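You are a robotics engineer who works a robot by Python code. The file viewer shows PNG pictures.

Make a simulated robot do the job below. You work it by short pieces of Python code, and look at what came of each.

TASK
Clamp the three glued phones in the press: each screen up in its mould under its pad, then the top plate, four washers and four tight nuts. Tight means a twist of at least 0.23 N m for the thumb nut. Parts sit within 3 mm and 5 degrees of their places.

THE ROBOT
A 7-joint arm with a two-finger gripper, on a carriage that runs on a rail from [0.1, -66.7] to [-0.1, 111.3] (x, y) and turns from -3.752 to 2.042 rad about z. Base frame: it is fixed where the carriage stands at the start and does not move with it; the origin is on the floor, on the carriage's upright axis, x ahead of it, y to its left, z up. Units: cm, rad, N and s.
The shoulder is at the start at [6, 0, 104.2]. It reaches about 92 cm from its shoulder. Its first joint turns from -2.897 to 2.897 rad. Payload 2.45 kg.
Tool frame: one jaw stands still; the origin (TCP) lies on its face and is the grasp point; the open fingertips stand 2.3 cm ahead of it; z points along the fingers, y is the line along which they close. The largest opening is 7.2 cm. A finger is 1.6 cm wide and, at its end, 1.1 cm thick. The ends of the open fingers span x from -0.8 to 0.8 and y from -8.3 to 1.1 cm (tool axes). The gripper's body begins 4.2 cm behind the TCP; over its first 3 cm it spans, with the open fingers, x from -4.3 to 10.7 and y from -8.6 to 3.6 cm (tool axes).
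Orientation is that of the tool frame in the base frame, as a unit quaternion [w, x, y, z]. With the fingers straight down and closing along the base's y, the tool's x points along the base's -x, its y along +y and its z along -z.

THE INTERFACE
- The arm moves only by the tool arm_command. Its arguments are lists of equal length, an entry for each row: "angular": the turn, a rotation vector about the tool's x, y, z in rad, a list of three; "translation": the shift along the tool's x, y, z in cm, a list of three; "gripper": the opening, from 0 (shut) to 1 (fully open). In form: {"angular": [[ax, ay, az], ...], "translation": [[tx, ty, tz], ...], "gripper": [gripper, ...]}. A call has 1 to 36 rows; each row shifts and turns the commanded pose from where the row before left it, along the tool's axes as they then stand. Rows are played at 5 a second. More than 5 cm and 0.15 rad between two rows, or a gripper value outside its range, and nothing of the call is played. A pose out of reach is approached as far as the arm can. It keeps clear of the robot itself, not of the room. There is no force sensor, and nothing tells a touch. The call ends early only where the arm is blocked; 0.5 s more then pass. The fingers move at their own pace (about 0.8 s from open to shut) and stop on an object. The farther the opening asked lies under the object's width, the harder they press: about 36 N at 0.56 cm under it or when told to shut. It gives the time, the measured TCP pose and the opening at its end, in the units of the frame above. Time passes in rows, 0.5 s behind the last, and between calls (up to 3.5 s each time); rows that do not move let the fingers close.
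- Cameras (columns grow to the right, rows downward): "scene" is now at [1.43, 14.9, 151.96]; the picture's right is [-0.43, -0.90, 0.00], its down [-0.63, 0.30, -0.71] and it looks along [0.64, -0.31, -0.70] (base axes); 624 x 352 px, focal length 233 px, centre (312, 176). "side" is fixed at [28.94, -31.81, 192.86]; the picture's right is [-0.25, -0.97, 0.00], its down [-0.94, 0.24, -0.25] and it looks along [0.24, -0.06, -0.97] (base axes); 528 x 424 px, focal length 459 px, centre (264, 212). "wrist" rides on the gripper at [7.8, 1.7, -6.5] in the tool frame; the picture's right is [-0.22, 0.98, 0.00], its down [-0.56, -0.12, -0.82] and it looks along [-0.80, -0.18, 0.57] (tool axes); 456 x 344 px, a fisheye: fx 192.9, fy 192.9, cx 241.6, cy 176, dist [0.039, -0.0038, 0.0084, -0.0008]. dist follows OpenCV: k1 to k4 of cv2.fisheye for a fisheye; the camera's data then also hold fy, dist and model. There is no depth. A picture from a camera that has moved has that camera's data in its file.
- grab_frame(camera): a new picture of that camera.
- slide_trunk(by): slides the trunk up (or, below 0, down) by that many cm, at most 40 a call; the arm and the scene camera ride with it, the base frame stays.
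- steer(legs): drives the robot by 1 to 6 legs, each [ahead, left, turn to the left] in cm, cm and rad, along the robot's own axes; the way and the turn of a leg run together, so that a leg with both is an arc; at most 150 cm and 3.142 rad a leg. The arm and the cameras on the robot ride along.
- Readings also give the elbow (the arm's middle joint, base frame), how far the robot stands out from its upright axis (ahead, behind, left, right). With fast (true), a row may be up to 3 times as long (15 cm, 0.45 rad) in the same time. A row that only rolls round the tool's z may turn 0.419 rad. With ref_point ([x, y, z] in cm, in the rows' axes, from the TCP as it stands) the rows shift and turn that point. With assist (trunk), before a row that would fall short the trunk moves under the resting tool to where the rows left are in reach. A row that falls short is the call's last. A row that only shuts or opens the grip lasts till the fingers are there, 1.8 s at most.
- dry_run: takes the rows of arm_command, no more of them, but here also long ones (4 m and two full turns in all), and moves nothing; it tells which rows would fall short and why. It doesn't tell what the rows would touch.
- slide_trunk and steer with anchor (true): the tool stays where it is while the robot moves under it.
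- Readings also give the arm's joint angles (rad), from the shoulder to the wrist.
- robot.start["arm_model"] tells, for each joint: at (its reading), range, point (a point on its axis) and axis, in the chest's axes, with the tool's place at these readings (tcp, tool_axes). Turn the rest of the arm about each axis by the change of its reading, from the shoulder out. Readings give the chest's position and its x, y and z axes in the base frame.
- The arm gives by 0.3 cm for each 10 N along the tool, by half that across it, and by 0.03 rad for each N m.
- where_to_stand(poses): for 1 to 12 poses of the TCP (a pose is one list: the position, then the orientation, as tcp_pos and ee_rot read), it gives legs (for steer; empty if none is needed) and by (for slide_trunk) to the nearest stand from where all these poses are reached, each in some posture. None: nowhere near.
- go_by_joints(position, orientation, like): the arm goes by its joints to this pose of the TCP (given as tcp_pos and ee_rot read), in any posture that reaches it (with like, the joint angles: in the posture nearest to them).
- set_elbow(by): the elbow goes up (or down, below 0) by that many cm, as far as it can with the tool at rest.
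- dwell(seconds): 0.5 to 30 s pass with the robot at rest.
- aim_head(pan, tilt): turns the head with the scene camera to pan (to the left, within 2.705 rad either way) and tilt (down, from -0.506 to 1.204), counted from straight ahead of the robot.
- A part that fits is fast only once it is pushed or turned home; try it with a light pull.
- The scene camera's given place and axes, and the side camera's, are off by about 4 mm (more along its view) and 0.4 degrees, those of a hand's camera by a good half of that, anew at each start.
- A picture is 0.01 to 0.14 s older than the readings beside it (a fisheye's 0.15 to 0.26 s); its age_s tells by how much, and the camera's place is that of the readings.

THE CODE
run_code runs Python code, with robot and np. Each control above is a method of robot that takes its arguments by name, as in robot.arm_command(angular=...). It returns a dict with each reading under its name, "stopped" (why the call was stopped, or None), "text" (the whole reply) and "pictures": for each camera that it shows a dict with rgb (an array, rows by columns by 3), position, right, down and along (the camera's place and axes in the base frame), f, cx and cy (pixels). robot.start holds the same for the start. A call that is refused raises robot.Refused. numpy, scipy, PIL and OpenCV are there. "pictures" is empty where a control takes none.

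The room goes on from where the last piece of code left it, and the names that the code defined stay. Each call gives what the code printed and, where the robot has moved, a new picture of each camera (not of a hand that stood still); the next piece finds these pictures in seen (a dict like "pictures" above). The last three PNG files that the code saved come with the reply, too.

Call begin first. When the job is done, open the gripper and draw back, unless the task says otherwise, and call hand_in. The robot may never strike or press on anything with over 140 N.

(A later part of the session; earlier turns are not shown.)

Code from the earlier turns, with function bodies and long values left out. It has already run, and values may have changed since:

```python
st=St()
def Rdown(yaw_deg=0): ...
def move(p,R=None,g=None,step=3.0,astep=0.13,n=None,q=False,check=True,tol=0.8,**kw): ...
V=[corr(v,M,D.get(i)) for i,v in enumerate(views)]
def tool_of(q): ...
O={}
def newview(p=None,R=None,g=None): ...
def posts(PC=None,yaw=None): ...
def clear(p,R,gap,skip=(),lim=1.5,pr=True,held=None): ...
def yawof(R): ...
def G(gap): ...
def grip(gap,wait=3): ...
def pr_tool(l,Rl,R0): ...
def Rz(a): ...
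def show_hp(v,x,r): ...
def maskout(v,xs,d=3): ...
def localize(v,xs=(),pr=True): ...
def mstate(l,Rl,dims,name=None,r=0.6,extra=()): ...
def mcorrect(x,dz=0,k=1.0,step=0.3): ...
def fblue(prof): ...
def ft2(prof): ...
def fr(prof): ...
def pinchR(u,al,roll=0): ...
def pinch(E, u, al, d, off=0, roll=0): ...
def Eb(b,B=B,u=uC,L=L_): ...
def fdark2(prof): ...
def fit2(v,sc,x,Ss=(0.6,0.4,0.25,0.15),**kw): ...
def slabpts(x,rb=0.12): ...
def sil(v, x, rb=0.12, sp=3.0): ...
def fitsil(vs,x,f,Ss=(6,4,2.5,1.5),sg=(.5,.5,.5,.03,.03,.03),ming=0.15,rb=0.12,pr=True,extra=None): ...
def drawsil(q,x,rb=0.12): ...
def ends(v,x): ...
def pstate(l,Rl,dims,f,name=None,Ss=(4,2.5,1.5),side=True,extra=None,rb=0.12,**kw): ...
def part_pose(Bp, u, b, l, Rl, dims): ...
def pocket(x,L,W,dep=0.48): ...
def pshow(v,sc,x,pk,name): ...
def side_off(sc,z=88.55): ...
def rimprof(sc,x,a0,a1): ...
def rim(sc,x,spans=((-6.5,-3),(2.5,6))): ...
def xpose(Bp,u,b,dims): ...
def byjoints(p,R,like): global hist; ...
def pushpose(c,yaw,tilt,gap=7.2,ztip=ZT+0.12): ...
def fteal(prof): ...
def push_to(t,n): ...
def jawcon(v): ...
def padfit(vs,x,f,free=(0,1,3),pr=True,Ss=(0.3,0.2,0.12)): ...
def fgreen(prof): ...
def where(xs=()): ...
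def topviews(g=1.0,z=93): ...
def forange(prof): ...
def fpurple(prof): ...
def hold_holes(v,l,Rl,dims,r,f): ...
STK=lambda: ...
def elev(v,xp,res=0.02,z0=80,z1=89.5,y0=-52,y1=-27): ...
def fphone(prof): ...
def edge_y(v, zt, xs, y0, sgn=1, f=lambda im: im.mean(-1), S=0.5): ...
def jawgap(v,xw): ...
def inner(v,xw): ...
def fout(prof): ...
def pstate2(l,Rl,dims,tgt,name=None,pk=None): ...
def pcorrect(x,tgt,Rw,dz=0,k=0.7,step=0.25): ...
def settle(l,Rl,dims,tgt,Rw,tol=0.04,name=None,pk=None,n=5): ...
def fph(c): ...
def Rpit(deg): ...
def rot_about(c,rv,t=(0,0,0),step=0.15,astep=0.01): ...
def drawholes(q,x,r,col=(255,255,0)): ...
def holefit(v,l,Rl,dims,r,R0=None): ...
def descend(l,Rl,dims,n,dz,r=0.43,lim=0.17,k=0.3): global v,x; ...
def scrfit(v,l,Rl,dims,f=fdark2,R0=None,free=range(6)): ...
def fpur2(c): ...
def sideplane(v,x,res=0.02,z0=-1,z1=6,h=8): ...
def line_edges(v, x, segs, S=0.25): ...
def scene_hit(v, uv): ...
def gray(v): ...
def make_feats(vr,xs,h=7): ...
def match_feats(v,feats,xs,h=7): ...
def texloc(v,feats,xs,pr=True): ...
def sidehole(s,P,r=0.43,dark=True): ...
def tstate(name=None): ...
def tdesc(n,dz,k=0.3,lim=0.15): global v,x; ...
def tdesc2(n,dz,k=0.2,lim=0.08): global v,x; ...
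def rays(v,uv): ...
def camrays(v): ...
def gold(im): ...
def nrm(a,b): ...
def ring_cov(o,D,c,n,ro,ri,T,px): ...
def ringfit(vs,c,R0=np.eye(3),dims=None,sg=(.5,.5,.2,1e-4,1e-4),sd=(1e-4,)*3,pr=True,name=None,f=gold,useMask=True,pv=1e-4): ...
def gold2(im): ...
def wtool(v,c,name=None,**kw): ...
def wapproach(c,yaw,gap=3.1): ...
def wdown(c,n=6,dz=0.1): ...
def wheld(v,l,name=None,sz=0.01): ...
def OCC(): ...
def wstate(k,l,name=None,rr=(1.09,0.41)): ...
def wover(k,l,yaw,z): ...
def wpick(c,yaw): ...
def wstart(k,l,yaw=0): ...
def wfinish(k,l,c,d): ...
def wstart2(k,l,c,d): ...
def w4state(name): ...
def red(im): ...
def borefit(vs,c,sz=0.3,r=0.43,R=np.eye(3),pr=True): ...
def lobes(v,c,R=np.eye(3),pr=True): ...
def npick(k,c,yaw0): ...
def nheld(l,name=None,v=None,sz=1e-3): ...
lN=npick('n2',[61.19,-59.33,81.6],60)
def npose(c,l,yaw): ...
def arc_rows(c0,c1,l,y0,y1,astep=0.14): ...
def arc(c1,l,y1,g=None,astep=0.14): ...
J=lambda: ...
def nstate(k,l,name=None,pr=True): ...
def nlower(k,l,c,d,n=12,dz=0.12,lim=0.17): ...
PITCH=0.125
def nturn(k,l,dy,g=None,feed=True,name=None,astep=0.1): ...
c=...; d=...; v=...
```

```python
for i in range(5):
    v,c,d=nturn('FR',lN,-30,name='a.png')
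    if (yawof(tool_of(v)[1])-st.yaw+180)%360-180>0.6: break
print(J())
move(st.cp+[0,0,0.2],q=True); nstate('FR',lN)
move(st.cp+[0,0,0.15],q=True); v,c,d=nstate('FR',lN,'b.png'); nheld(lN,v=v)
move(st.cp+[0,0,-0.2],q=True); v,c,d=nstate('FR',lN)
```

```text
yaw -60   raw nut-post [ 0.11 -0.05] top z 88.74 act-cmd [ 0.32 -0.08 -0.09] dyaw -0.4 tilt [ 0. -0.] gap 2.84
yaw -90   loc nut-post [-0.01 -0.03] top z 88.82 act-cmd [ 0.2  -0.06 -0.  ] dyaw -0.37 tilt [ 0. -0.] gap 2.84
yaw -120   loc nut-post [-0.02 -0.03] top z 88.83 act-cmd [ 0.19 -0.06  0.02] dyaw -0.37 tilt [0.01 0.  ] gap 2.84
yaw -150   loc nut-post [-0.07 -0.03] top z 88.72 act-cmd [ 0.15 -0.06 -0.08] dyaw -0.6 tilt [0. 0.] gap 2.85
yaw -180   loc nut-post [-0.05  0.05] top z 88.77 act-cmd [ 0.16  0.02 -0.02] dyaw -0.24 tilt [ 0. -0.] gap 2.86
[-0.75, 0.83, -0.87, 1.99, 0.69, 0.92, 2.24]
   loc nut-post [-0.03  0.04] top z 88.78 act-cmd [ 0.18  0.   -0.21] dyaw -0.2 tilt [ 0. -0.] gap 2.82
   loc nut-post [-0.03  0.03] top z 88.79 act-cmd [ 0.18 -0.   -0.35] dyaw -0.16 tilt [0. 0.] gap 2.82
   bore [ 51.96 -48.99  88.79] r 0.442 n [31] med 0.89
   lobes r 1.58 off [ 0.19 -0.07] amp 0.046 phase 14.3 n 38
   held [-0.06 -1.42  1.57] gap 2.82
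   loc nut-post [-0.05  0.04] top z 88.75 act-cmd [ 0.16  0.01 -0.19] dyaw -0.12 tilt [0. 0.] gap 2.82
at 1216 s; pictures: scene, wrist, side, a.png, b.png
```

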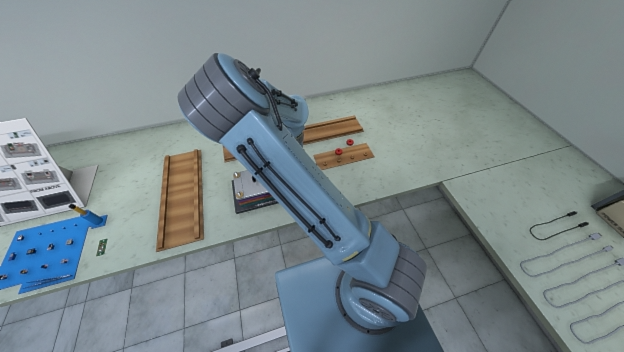

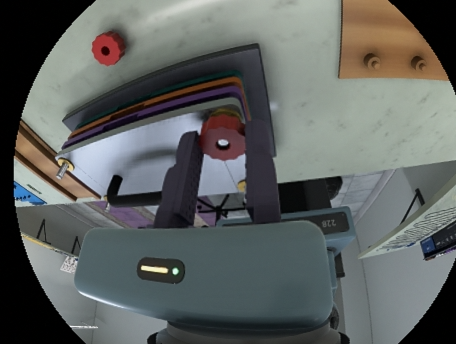

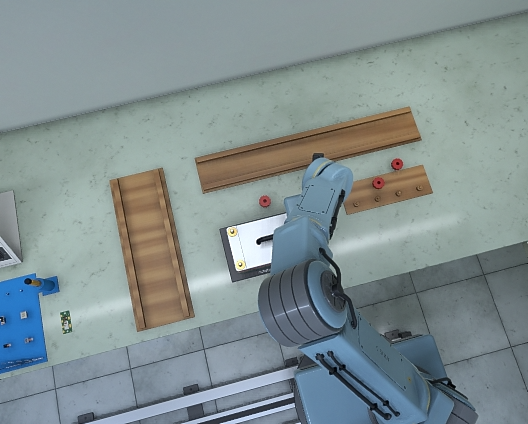

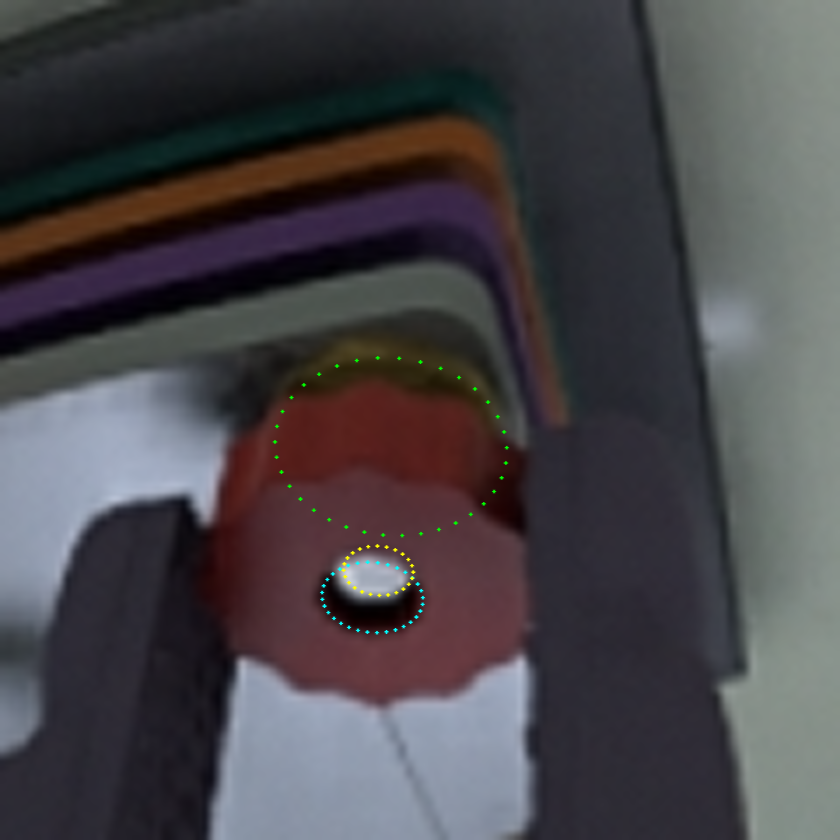

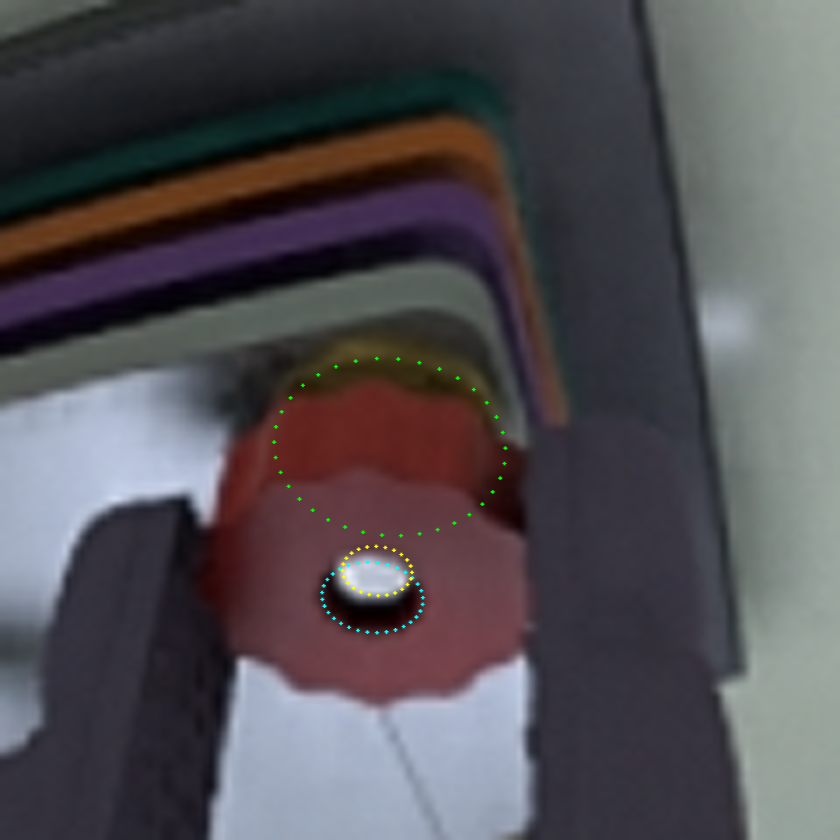

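```python
def nrelease():
    print(grip(3.9,3)); move(st.cp+st.cR@[0,0.45,0],q=True)
def nleave(l):
    nrelease(); move(st.cp+[0,0,5],step=1.2,q=True)
nleave(lN); O.pop('n2')
O['nFR']=np.r_[posts()['FR'],88.8,0,0,0,3,3,1.8,1.5]
l_off=lN+[0,-0.45,0]
arc(st.cp+st.cR@l_off,l_off,105)
for k in ('n1','n3','n4'): O[k][2]-=0.2
for yaw in (90,105,120,135): R=Rdown(yaw); print(yaw,end=' '); clear(np.array([58.79,-39.88,83.1])+R[:,1]*1.85,R,4.0,skip=['n1'],lim=2.5)
lN=npick('n1',[58.79,-39.88,81.6],120)
```

```text
3.85
90 clear: [(0.4, 'cam', 'nFR'), (0.8, 'fix', 'table'), (0.8, 'mov', 'table'), (0.98, 'body', 'top'), (1.03, 'fix', 'base'), (1.1, 'cam', 'postFR'), (2.21, 'body', 'mP'), (2.32, 'fix', 'mP'), (2.32, 'fix', 'top'), (2.34, 'fix', 'mO')]
105 clear: [(0.7, 'body', 'top'), (0.8, 'fix', 'table'), (0.8, 'mov', 'table'), (0.92, 'fix', 'base'), (1.87, 'box', 'top'), (1.95, 'cam', 'nFR'), (2.1, 'body', 'mP'), (2.21, 'fix', 'mP'), (2.21, 'fix', 'top'), (2.23, 'fix', 'mO')]
120 clear: [(0.67, 'body', 'top'), (0.8, 'fix', 'table'), (0.8, 'mov', 'table'), (1.02, 'fix', 'base'), (1.62, 'box', 'top'), (2.09, 'body', 'mP'), (2.32, 'fix', 'mP'), (2.32, 'fix', 'top'), (2.34, 'fix', 'mO')]
135 clear: [(0.8, 'fix', 'table'), (0.8, 'mov', 'table'), (0.85, 'body', 'top'), (1.33, 'fix', 'base'), (1.6, 'box', 'top'), (2.16, 'body', 'mP')]
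   bore [ 58.79 -39.97  81.6 ] r 0.434 n [32] med 0.24
   lobes r 1.42 off [ 0.   -0.02] amp 0.041 phase 1.7 n 144
yaw 106.72301978607646
clear: [(0.69, 'body', 'top'), (0.8, 'fix', 'table'), (0.8, 'mov', 'table'), (0.92, 'fix', 'base')]
   bore [ 58.84 -39.9   81.6 ] r 0.428 n [32] med 0.55
[-0.16 -1.63  2.96]
   bore [ 58.81 -39.9   81.6 ] r 0.427 n [32] med 0.39
[ 0.09 -1.83  1.39]
   bore [ 58.73 -39.97  81.6 ] r 0.423 n [32] med 0.45
[ 0.07 -1.48  1.35]
3.27 2.83
   bore [ 58.62 -40.1   84.68] r 0.424 n [32] med 0.67
   lobes r 1.407 off [ 0.04 -0.01] amp 0.036 phase -14.7 n 37
   held [ 0.06 -1.37  1.34] gap 2.83
at 1237 s; pictures: scene, wrist, side, a.png
```

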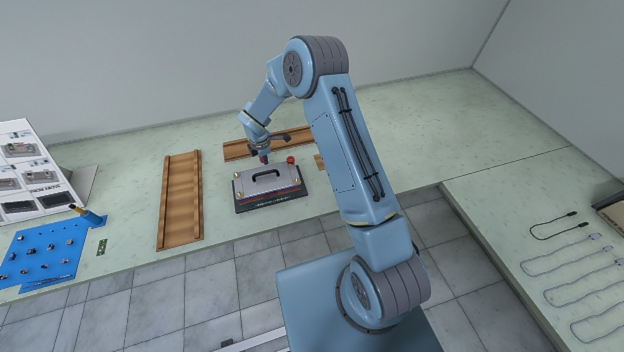

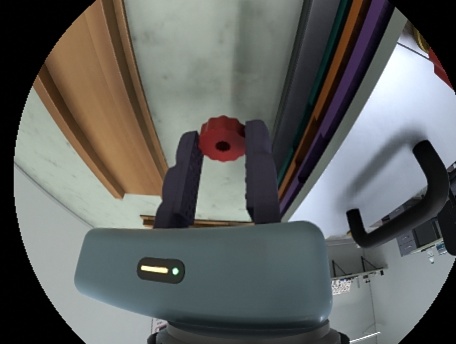

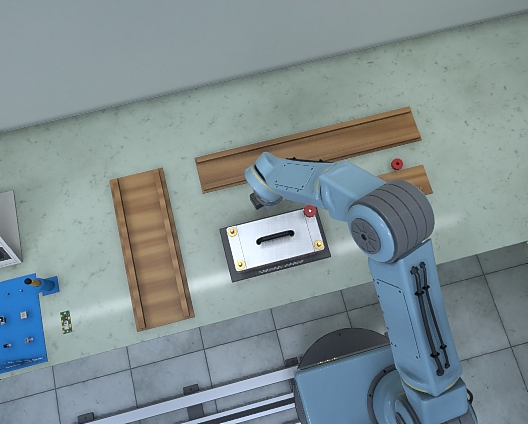

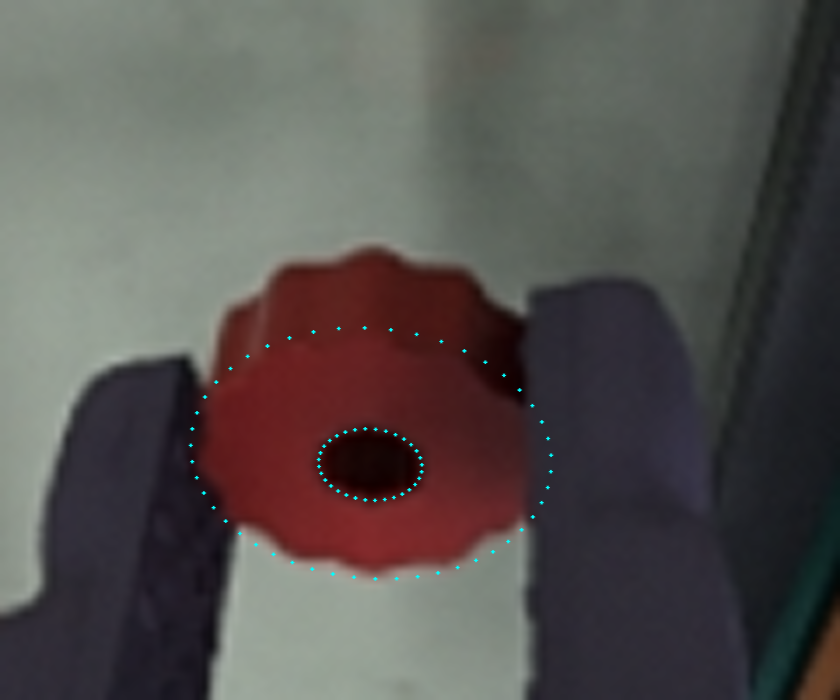

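```python
CAMT=tool_of(V[-1])[1].T@(V[-1]['position']-tool_of(V[-1])[0])
def fixdepth(l,w=0.8):
    d=l-CAMT; t=(-1.41-l[1])/d[1]; l2=l+d*t*w; print('   l',l2.round(3)); return l2
lN=fixdepth(lN)
def ninsert(k,l,yaw):
    p,R=npose(np.r_[posts()[k],92.8],l,yaw)
    move(np.r_[st.cp[:2],96.5],q=True); move(np.r_[p[:2],96.5],R,q=True); move(p,R,step=1.5,q=True); st.yaw=yaw
    v,c,d=nstate(k,l,'a.png')
    move(st.cp+np.r_[-d*0.9,-(c[2]-90.5)],step=0.6,q=True); v,c,d=nstate(k,l)
    for i in range(5):
        if np.linalg.norm(d)<0.055: break
        move(st.cp+np.r_[-d*0.6,0],q=True); v,c,d=nstate(k,l)
    z0=c[2]-(st.cp+st.cR@l)[2]
    for i in range(10):
        move(st.cp+np.r_[-d*0.3,-0.18],q=True); v,c,d=nstate(k,l,'b.png')
        if c[2]-(st.cp+st.cR@l)[2]-z0>0.2: print('CONTACT'); break
        if c[2]<89.3: break
    nheld(l,v=v); return v,c,d
v,c,d=ninsert('NL',lN,0)
```

```text
l [-0.02 -1.4   1.42]
   loc nut-post [ 0.11 -0.18] top z 92.75 act-cmd [ 0.11 -0.18 -0.05] dyaw 0.05 tilt [0. 0.] gap 2.83
   loc nut-post [0.14 0.07] top z 90.52 act-cmd [ 0.24 -0.09 -0.03] dyaw 0.06 tilt [0. 0.] gap 2.83
   loc nut-post [0.02 0.04] top z 90.51 act-cmd [ 0.21 -0.07 -0.04] dyaw 0.04 tilt [0. 0.] gap 2.83
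   loc nut-post [0.02 0.05] top z 90.31 act-cmd [ 0.21 -0.05 -0.06] dyaw 0.03 tilt [0. 0.] gap 2.83
   loc nut-post [0.02 0.03] top z 90.17 act-cmd [ 0.22 -0.05 -0.02] dyaw 0.06 tilt [0. 0.] gap 2.83
   loc nut-post [-0.06 -0.01] top z 89.99 act-cmd [ 0.15 -0.09 -0.01] dyaw 0.07 tilt [0. 0.] gap 2.83
   loc nut-post [-0.04 -0.01] top z 89.77 act-cmd [ 0.15 -0.09 -0.06] dyaw 0.05 tilt [0. 0.] gap 2.83
   loc nut-post [-0.01  0.07] top z 89.55 act-cmd [ 0.17 -0.01 -0.1 ] dyaw 0.07 tilt [0. 0.] gap 2.83
   loc nut-post [-0.02  0.06] top z 89.46 act-cmd [ 0.15 -0.   -0.  ] dyaw 0.06 tilt [0. 0.] gap 2.83
   loc nut-post [-0.03 -0.03] top z 89.24 act-cmd [ 0.14 -0.08 -0.05] dyaw 0.03 tilt [0. 0.] gap 2.83
   bore [ 43.93 -30.25  89.24] r 0.417 n [32] med 0.93
   lobes r 1.44 off [ 0.04 -0.  ] amp 0.043 phase 14.5 n 43
   held [-0.   -1.39  1.42] gap 2.83
at 1253 s; pictures: scene, wrist, side, a.png, b.png
```

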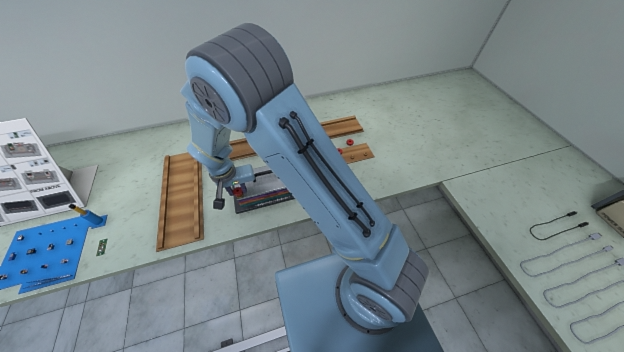

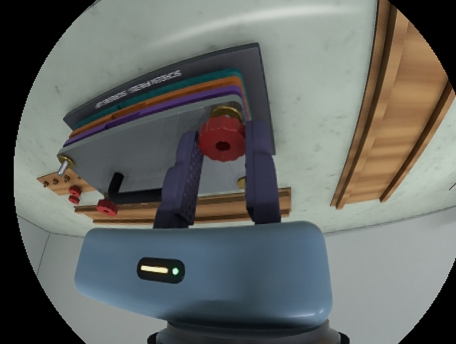

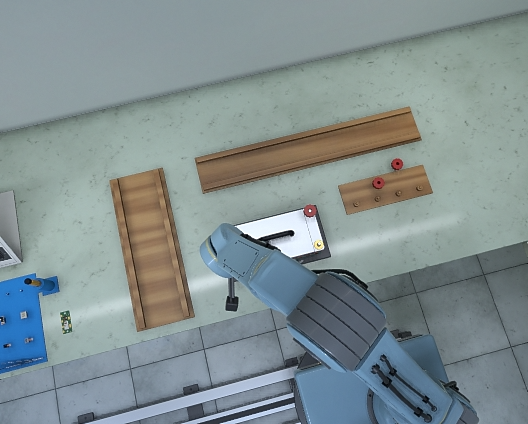

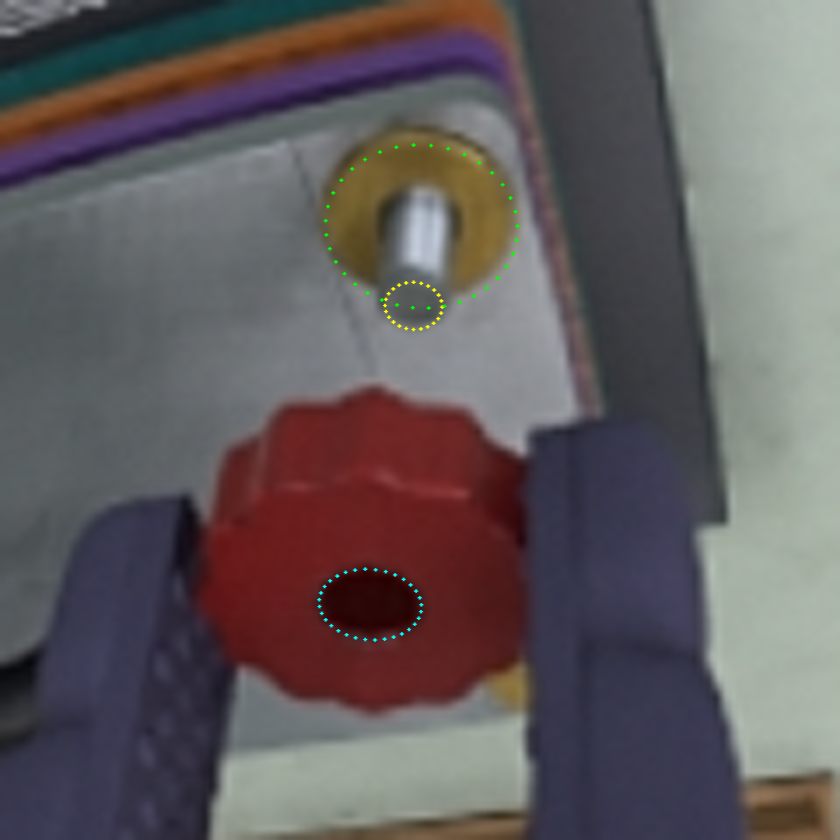

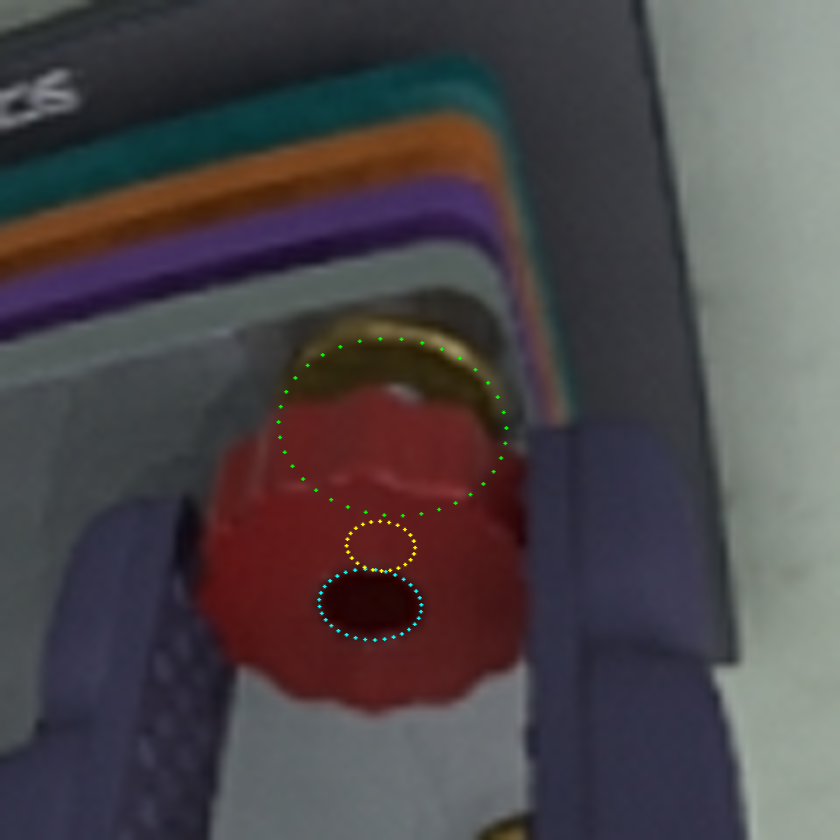

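```python
def nstart(k,l,ytop=150,ybot=-180):
    if st.yaw<ytop-1:
        for y in np.linspace(st.yaw,ytop,4)[1:]: arc(st.cp+st.cR@l,l,y); v,c,d=nstate(k,l)
    else: v,c,d=nstate(k,l)
    z0=c[2]-(st.cp+st.cR@l)[2]; zs=[z0]
    for i in range(9):
        move(st.cp+[0,0,-0.1],q=True); v,c,d=nstate(k,l); e=c[2]-(st.cp+st.cR@l)[2]
        if e-np.mean(zs[:3])>0.14 and c[2]<89.1: print('contact'); break
        zs.append(e)
    zfree=np.mean(zs[:3]); print('zfree',zfree)
    while st.yaw>ybot+1:
        v,c,d=nturn(k,l,-55,name='a.png')
        if (yawof(tool_of(v)[1])-st.yaw+180)%360-180>0.7: print('stiff'); break
    print('pull'); e=c[2]-(st.cp+st.cR@l)[2]
    move(st.cp+[0,0,e-zfree+0.2],step=0.15,q=True); v,c,d=nstate(k,l,'b.png')
    move(st.cp+[0,0,-0.2],q=True); v,c,d=nstate(k,l); nheld(l,v=v); print(J())
nstart('NL',lN)
```

```text
loc nut-post [0.03 0.02] top z 89.27 act-cmd [ 0.19 -0.02 -0.02] dyaw -0.19 tilt [0. 0.] gap 2.83
   loc nut-post [0.01 0.05] top z 89.29 act-cmd [0.18 0.   0.  ] dyaw -0.15 tilt [0. 0.] gap 2.83
   raw nut-post [-0.05  0.14] top z 89.28 act-cmd [ 0.12  0.09 -0.01] dyaw -0.33 tilt [-0.  0.] gap 2.83
   raw nut-post [0.01 0.06] top z 89.19 act-cmd [ 0.17  0.01 -0.  ] dyaw -0.39 tilt [0. 0.] gap 2.83
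   raw nut-post [-0.05 -0.07] top z 88.95 act-cmd [ 0.12 -0.11 -0.14] dyaw 0.11 tilt [-0.  0.] gap 2.83
   raw nut-post [-0.05 -0.01] top z 88.88 act-cmd [ 0.11 -0.05 -0.11] dyaw 0.02 tilt [-0.  0.] gap 2.83
   raw nut-post [-0.06 -0.01] top z 88.87 act-cmd [ 0.1  -0.06 -0.01] dyaw 0.01 tilt [-0.  0.] gap 2.83
   raw nut-post [-0.06 -0.01] top z 88.87 act-cmd [ 0.11 -0.06  0.09] dyaw -0.05 tilt [-0.  0.] gap 2.83
   raw nut-post [-0.06 -0.01] top z 88.87 act-cmd [ 0.11 -0.06  0.18] dyaw -0.06 tilt [-0.  0.] gap 2.83
contact
zfree -0.05009475221679812
yaw 95.0   loc nut-post [-0.01  0.05] top z 88.86 act-cmd [0.16 0.   0.19] dyaw -0.09 tilt [0.   0.01] gap 2.83
yaw 40.0   loc nut-post [0.03 0.04] top z 88.81 act-cmd [ 0.2  -0.    0.16] dyaw -0.05 tilt [0.01 0.  ] gap 2.83
yaw -15.0   loc nut-post [0.02 0.03] top z 88.8 act-cmd [ 0.18 -0.01  0.17] dyaw 0.03 tilt [ 0. -0.] gap 2.83
yaw -70.0   loc nut-post [ 0.01 -0.02] top z 88.77 act-cmd [ 0.17 -0.06  0.16] dyaw 0.04 tilt [-0. -0.] gap 2.83
yaw -125.0   loc nut-post [-0.05 -0.01] top z 88.76 act-cmd [ 0.12 -0.05  0.17] dyaw -0.07 tilt [-0.01 -0.01] gap 2.83
yaw -180.0   raw nut-post [-0.03  0.05] top z 88.69 act-cmd [0.14 0.   0.12] dyaw 0.16 tilt [-0.  0.] gap 2.83
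pull
   raw nut-post [-0.03  0.05] top z 88.69 act-cmd [ 0.13  0.   -0.25] dyaw 0.14 tilt [-0.  0.] gap 2.83
   raw nut-post [-0.03  0.05] top z 88.69 act-cmd [ 0.14  0.   -0.05] dyaw 0.1 tilt [-0.  0.] gap 2.83
   bore [ 43.86 -30.1   88.69] r 0.336 n [18] med 1.2
   lobes r 1.419 off [ 0.13 -0.06] amp 0.023 phase -12.2 n 32
   held [-0.1  -1.49  1.42] gap 2.83
[-1.23, 0.84, -0.91, 2.0, 0.71, 0.94, 2.65]
at 1285 s; pictures: scene, wrist, side, a.png, b.png
```

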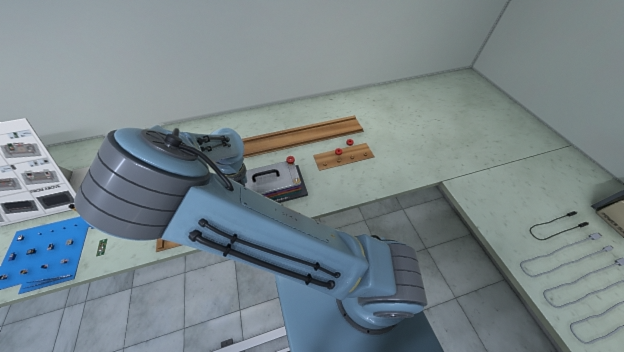

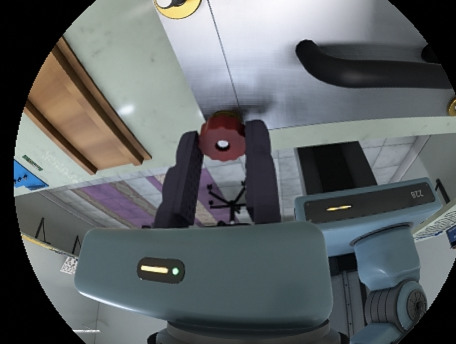

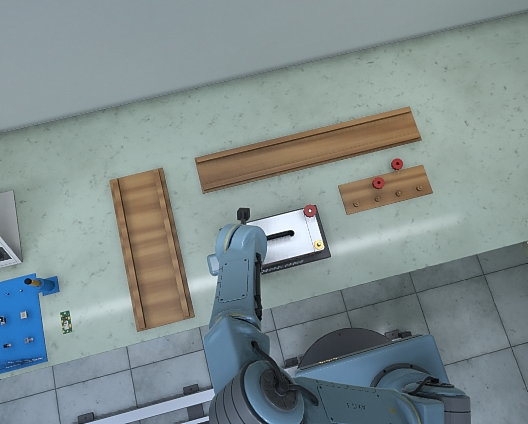

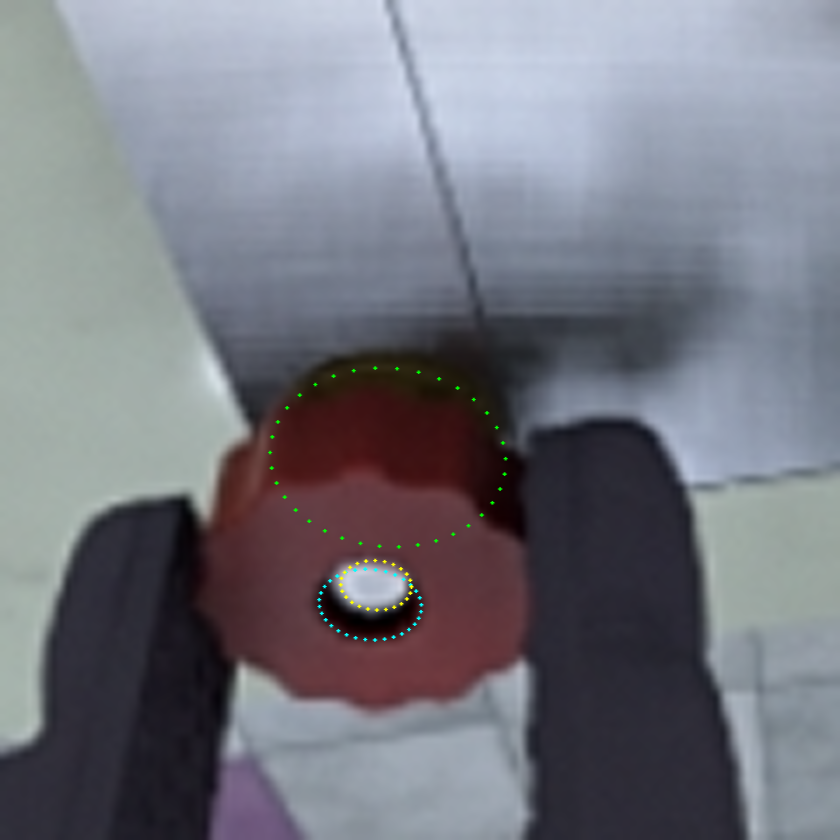

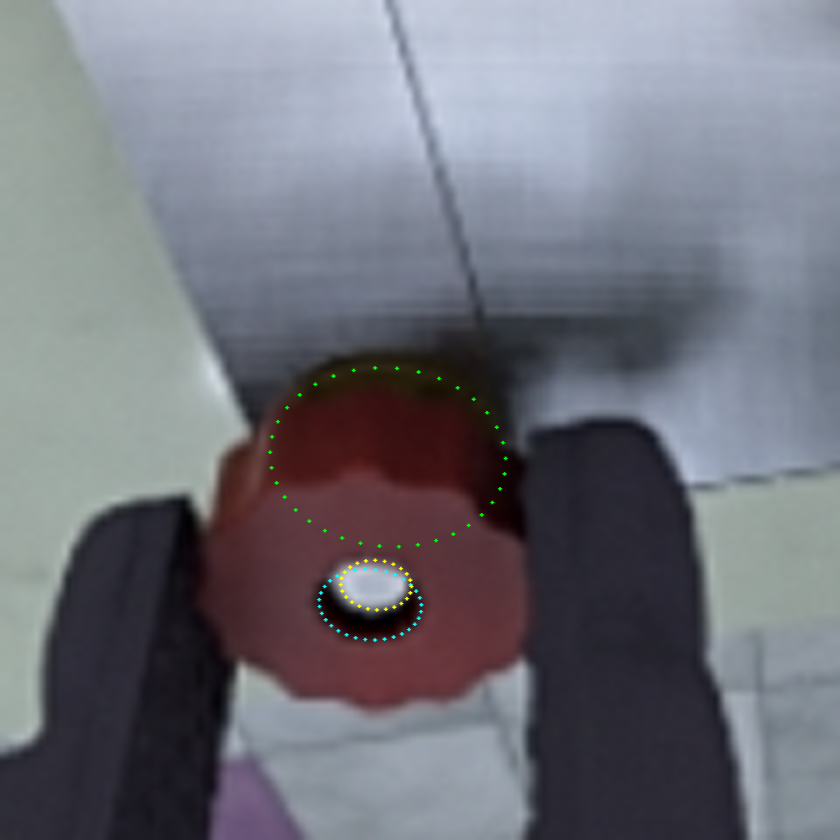

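```python
def nleave2(l,k,yaw=60):
    nleave(l); O['n'+k]=np.r_[posts()[k],88.8,0,0,0,3,3,1.8,1.5]
    lo=l+[0,-0.45,0]; arc(st.cp+st.cR@lo,lo,yaw)
nleave2(lN,'NL'); O.pop('n1')
for yaw in (0,30,60,90): R=Rdown(yaw); print(yaw,end=' '); clear(np.array([59.9,-75.34,83.1])+R[:,1]*1.85,R,4.0,skip=['n4'],lim=2.0)
lN=npick('n4',[59.9,-75.34,81.6],30); lN=fixdepth(lN)
```

```text
3.83
0 clear: [(0.73, 'fix', 'board'), (0.73, 'mov', 'board'), (0.8, 'fix', 'table'), (0.8, 'mov', 'table')]
30 clear: [(0.45, 'fix', 'board'), (0.8, 'fix', 'table'), (0.8, 'mov', 'table'), (1.82, 'mov', 'board')]
60 clear: [(0.45, 'fix', 'board'), (0.8, 'fix', 'table'), (0.8, 'mov', 'table'), (1.77, 'mov', 'rackbase')]
90 clear: [(0.45, 'fix', 'board'), (0.8, 'fix', 'table'), (0.8, 'mov', 'table'), (1.74, 'mov', 'rackbase')]
   bore [ 59.94 -75.34  81.6 ] r 0.416 n [30] med 0.62
   lobes r 1.428 off [-0.02 -0.02] amp 0.041 phase -0.2 n 171
yaw 44.77561041466703
clear: [(0.45, 'fix', 'board'), (0.8, 'fix', 'table'), (0.8, 'mov', 'table')]
   bore [ 60.06 -75.4   81.6 ] r 0.429 n [32] med 0.81
[ 0.11 -1.83  2.96]
   bore [ 59.95 -75.31  81.6 ] r 0.428 n [32] med 0.45
[ 0.05 -1.82  1.36]
   bore [ 59.93 -75.28  81.6 ] r 0.428 n [32] med 0.5
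[-0.03 -1.47  1.41]
3.31 2.85
   bore [ 59.8  -75.23  84.65] r 0.422 n [32] med 0.89
   lobes r 1.457 off [ 0.04 -0.03] amp 0.037 phase 10.9 n 25
   held [-0.02 -1.38  1.41] gap 2.85
   l [-0.08 -1.4   1.47]
at 1308 s; pictures: scene, wrist, side, a.png
```

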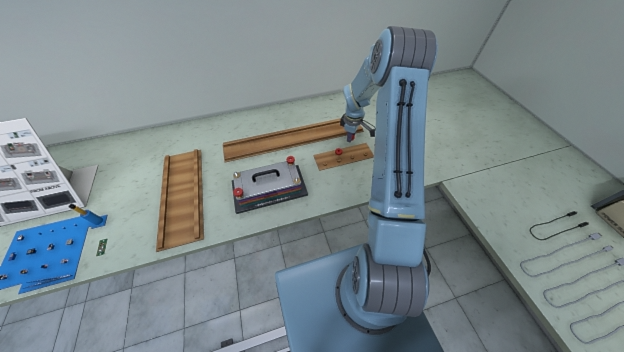

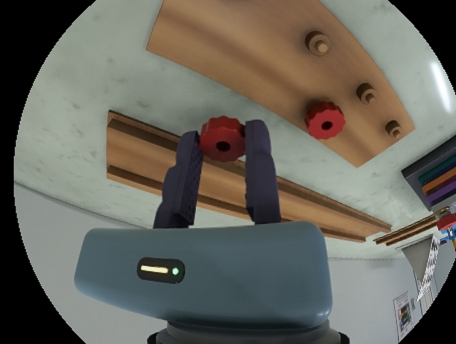

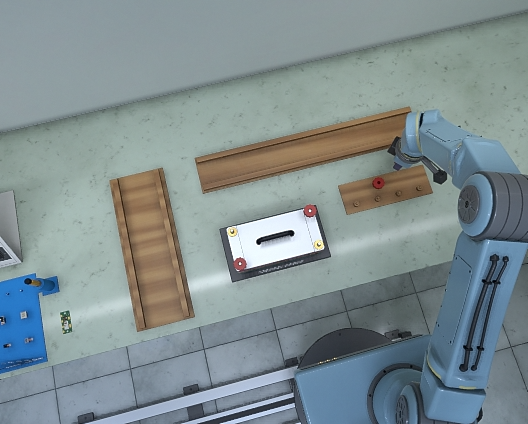

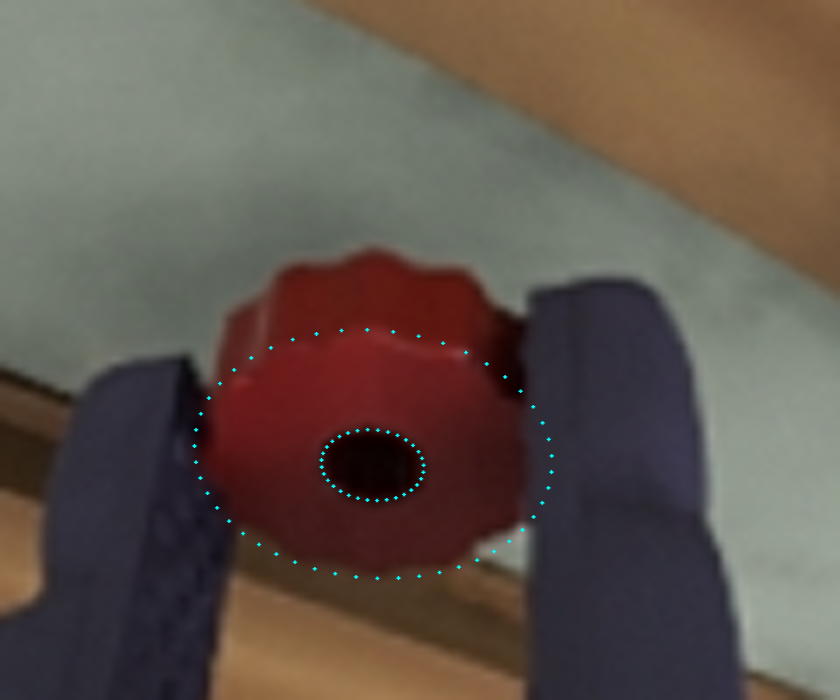

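```python
O.pop('n4')
v,c,d=ninsert('FL',lN,0)
```

```text
loc nut-post [0.21 0.06] top z 92.97 act-cmd [0.21 0.06 0.17] dyaw 0.14 tilt [0.   0.01] gap 2.85
   loc nut-post [-0.01 -0.05] top z 90.48 act-cmd [0.18 0.01 0.15] dyaw 0.21 tilt [-0.    0.01] gap 2.85
   loc nut-post [0.03 0.04] top z 90.23 act-cmd [0.21 0.08 0.08] dyaw 0.21 tilt [0.   0.01] gap 2.85
   loc nut-post [-0.04 -0.06] top z 90.1 act-cmd [ 0.16 -0.01  0.13] dyaw 0.22 tilt [0.   0.01] gap 2.85
   loc nut-post [-0.    0.05] top z 89.86 act-cmd [0.18 0.08 0.07] dyaw 0.27 tilt [0.   0.01] gap 2.85
   loc nut-post [ 0.03 -0.01] top z 89.61 act-cmd [ 0.22  0.04 -0.  ] dyaw 0.27 tilt [0. 0.] gap 2.85
   loc nut-post [-0.01  0.01] top z 89.52 act-cmd [0.18 0.06 0.09] dyaw 0.32 tilt [0. 0.] gap 2.85
   loc nut-post [-0.01  0.04] top z 89.35 act-cmd [0.18 0.09 0.1 ] dyaw 0.26 tilt [0. 0.] gap 2.85
   loc nut-post [-0.03 -0.01] top z 89.17 act-cmd [0.16 0.05 0.11] dyaw 0.34 tilt [0. 0.] gap 2.85
   bore [ 51.92 -30.24  89.17] r 0.419 n [32] med 0.85
   lobes r 1.451 off [0.01 0.02] amp 0.043 phase 13.5 n 46
   held [-0.06 -1.41  1.47] gap 2.85
at 1323 s; pictures: scene, wrist, side, a.png, b.png
```

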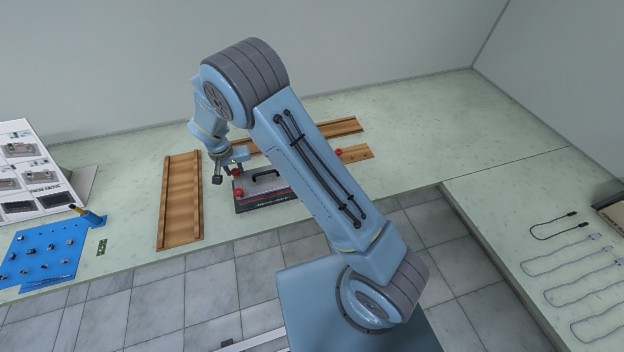

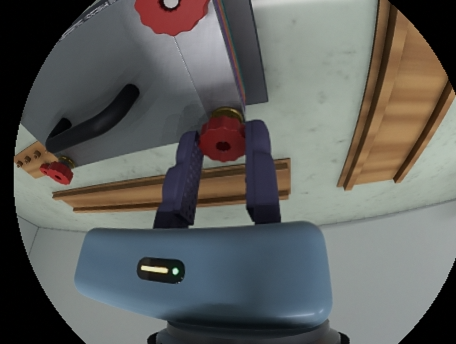

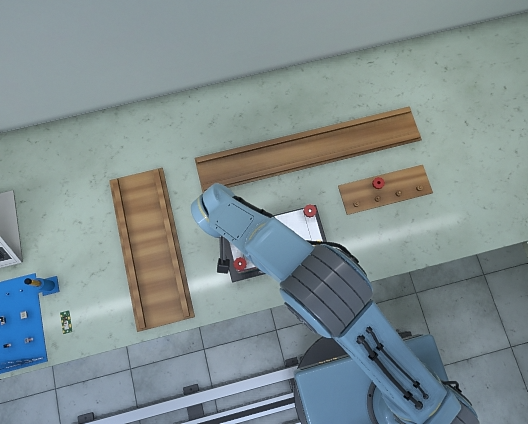

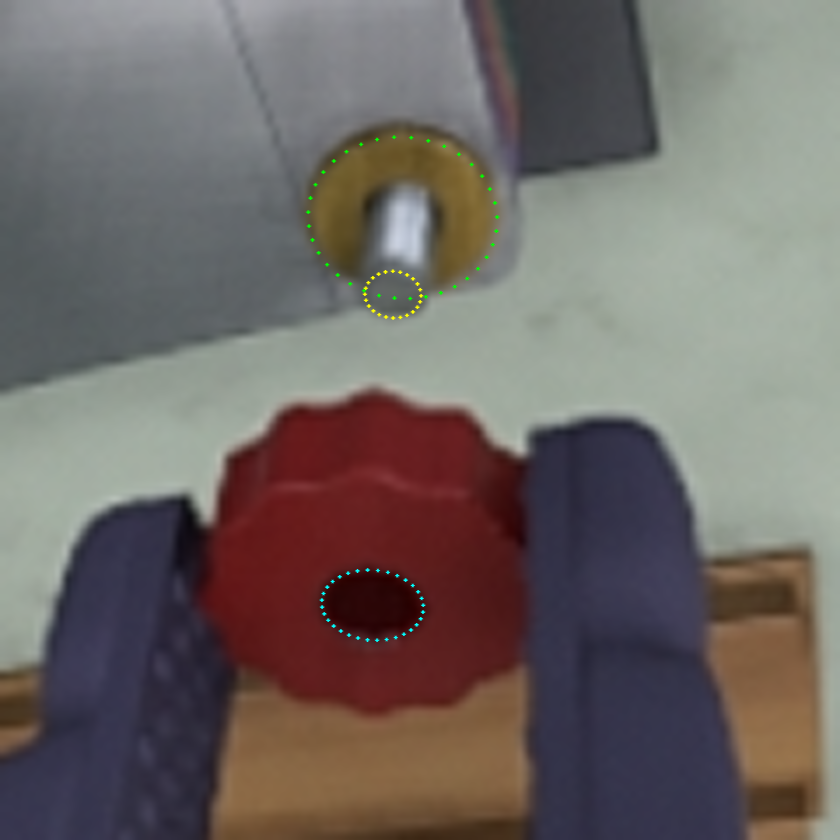

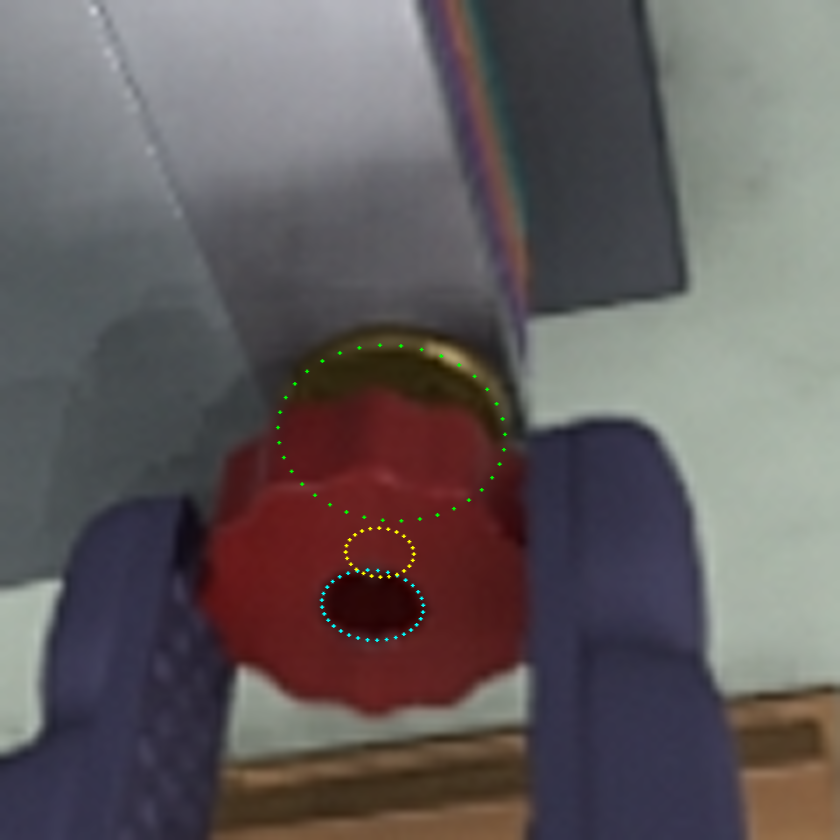

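```python
nstart('FL',lN)
```

```text
raw nut-post [-0.06  0.08] top z 89.07 act-cmd [0.13 0.14 0.  ] dyaw -0.2 tilt [-0.  0.] gap 2.85
   raw nut-post [-0.05  0.1 ] top z 89.12 act-cmd [0.14 0.16 0.05] dyaw -0.21 tilt [-0.    0.01] gap 2.85
   loc nut-post [-0.05  0.08] top z 89.23 act-cmd [0.14 0.14 0.16] dyaw -0.44 tilt [-0.  0.] gap 2.85
   loc nut-post [-0.06  0.12] top z 89.03 act-cmd [0.13 0.19 0.06] dyaw 0.07 tilt [0.   0.01] gap 2.85
   loc nut-post [-0.06  0.09] top z 88.93 act-cmd [0.12 0.15 0.06] dyaw 0.03 tilt [-0.  0.] gap 2.85
   loc nut-post [-0.06  0.02] top z 88.85 act-cmd [0.13 0.08 0.08] dyaw 0.06 tilt [-0.  0.] gap 2.85
   loc nut-post [-0.06  0.01] top z 88.85 act-cmd [0.13 0.08 0.18] dyaw 0.04 tilt [-0.  0.] gap 2.85
   loc nut-post [-0.05  0.01] top z 88.85 act-cmd [0.14 0.08 0.28] dyaw 0.04 tilt [-0.  0.] gap 2.85
contact
zfree 0.09516505799268771
yaw 95.0   raw nut-post [0.02 0.05] top z 88.77 act-cmd [0.21 0.11 0.22] dyaw 0.1 tilt [0. 0.] gap 2.85
yaw 40.0   raw nut-post [0.05 0.09] top z 88.81 act-cmd [0.23 0.15 0.28] dyaw -0.04 tilt [0.01 0.  ] gap 2.85
yaw -15.0   loc nut-post [0.07 0.04] top z 88.71 act-cmd [0.25 0.1  0.2 ] dyaw 0.16 tilt [ 0. -0.] gap 2.85
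yaw -70.0   loc nut-post [-0.02 -0.01] top z 88.73 act-cmd [0.17 0.06 0.24] dyaw -0.0 tilt [ 0. -0.] gap 2.85
yaw -125.0   loc nut-post [-0.04  0.01] top z 88.74 act-cmd [0.15 0.08 0.27] dyaw 0.09 tilt [-0.   -0.01] gap 2.85
yaw -180.0   loc nut-post [-0.03 -0.01] top z 88.74 act-cmd [0.16 0.06 0.29] dyaw -0.32 tilt [-0.  0.] gap 2.85
pull
   loc nut-post [-0.04 -0.01] top z 88.74 act-cmd [ 0.15  0.05 -0.1 ] dyaw -0.36 tilt [-0.  0.] gap 2.85
   loc nut-post [-0.03 -0.01] top z 88.75 act-cmd [0.15 0.05 0.1 ] dyaw -0.36 tilt [-0.  0.] gap 2.85
   bore [ 51.94 -30.22  88.75] r 0.436 n [29] med 0.46
   lobes r 1.56 off [ 0.18 -0.04] amp 0.032 phase -12.6 n 38
   held [-0.08 -1.42  1.47] gap 2.85
[-1.07, 0.95, -0.9, 1.75, 0.62, 1.09, 2.64]
at 1353 s; pictures: scene, wrist, side, a.png, b.png
```

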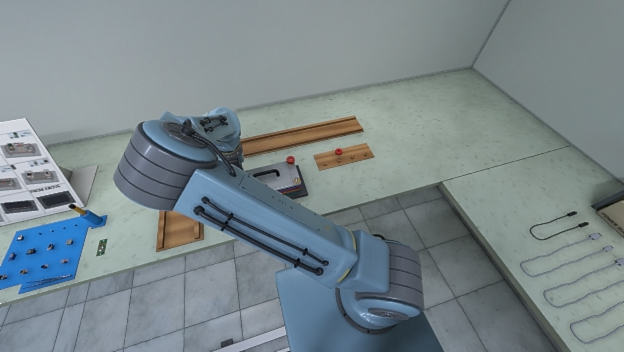

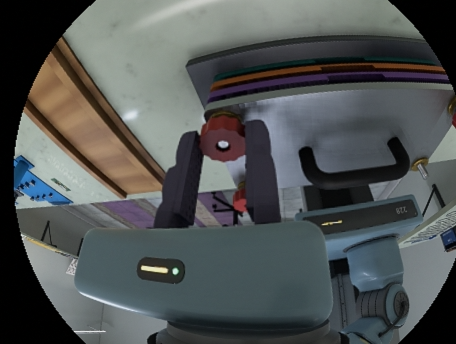

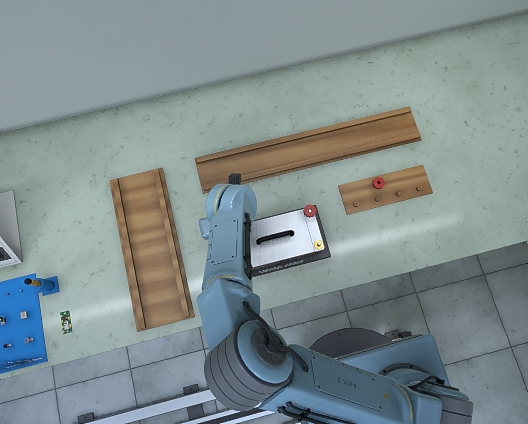

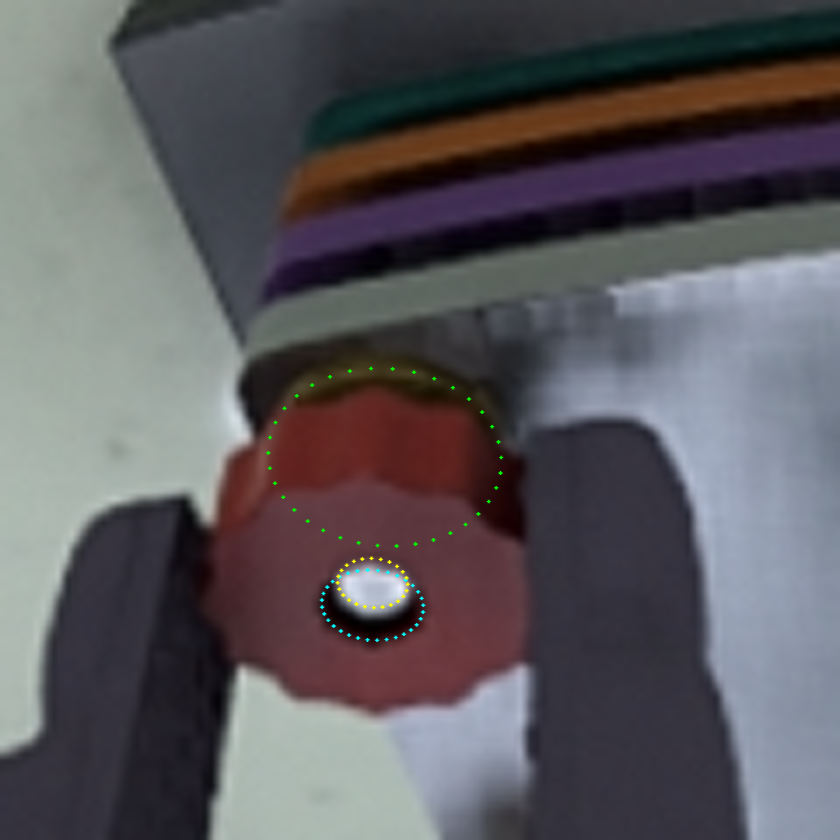

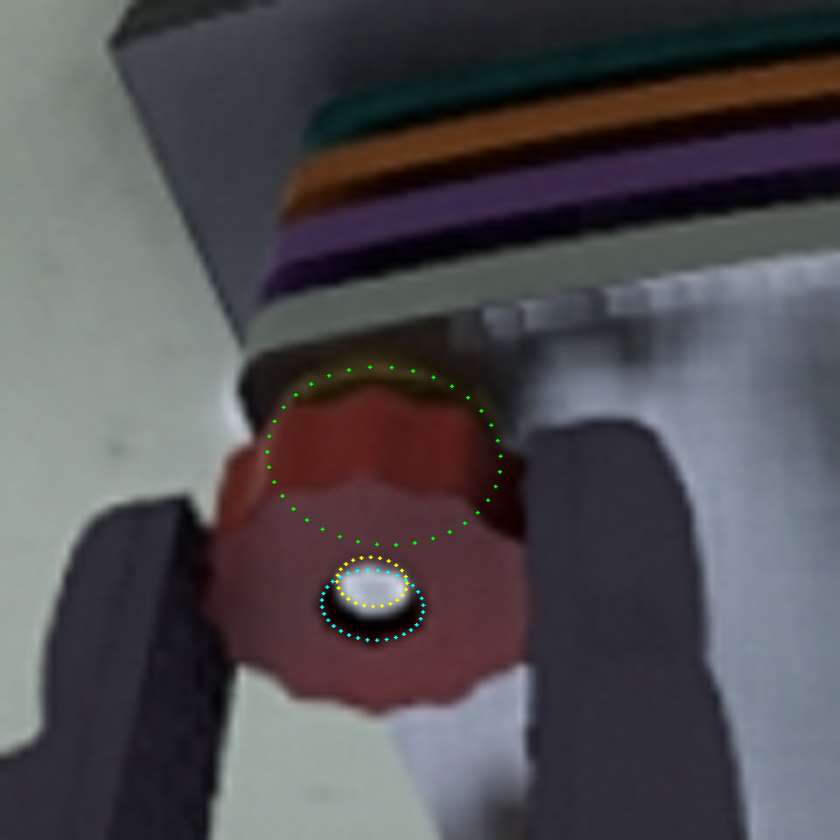

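```python
nleave2(lN,'FL',30)
move([55,-67,96],Rdown(30),g=G(4.0),q=True)
vn=[newview([56,-69,88],Rdown(90)),newview([56,-67,88],Rdown(-40))]
cn=borefit(vn,[56.09,-68.99,81.9])
lN=npick('n3',cn,0); lN=fixdepth(lN)
```

```text
3.85
   bore [ 56.18 -68.9   82.03] r 0.42 n [32, 32] med 0.94
   bore [ 56.13 -68.94  82.03] r 0.424 n [29] med 0.73
   lobes r 1.426 off [-0.04  0.04] amp 0.037 phase -12.0 n 160
yaw 3.0285493632609075
clear: [(0.88, 'fix', 'board'), (0.88, 'mov', 'board'), (1.23, 'fix', 'table'), (1.23, 'mov', 'table')]
   bore [ 56.16 -68.88  82.03] r 0.428 n [32] med 0.64
[-0.04 -1.99  3.13]
   bore [ 56.04 -68.85  82.03] r 0.421 n [32] med 1.05
[ 0.16 -1.81  1.34]
   bore [ 56.13 -68.89  82.03] r 0.421 n [32] med 0.65
[-0.03 -1.55  1.43]
3.32 2.89
   bore [ 56.24 -68.73  85.07] r 0.423 n [32] med 0.67
   lobes r 1.564 off [ 0.17 -0.02] amp 0.045 phase -13.4 n 40
   held [-0.02 -1.37  1.43] gap 2.89
   l [-0.1  -1.4   1.51]
at 1384 s; pictures: scene, wrist, side, a.png
```

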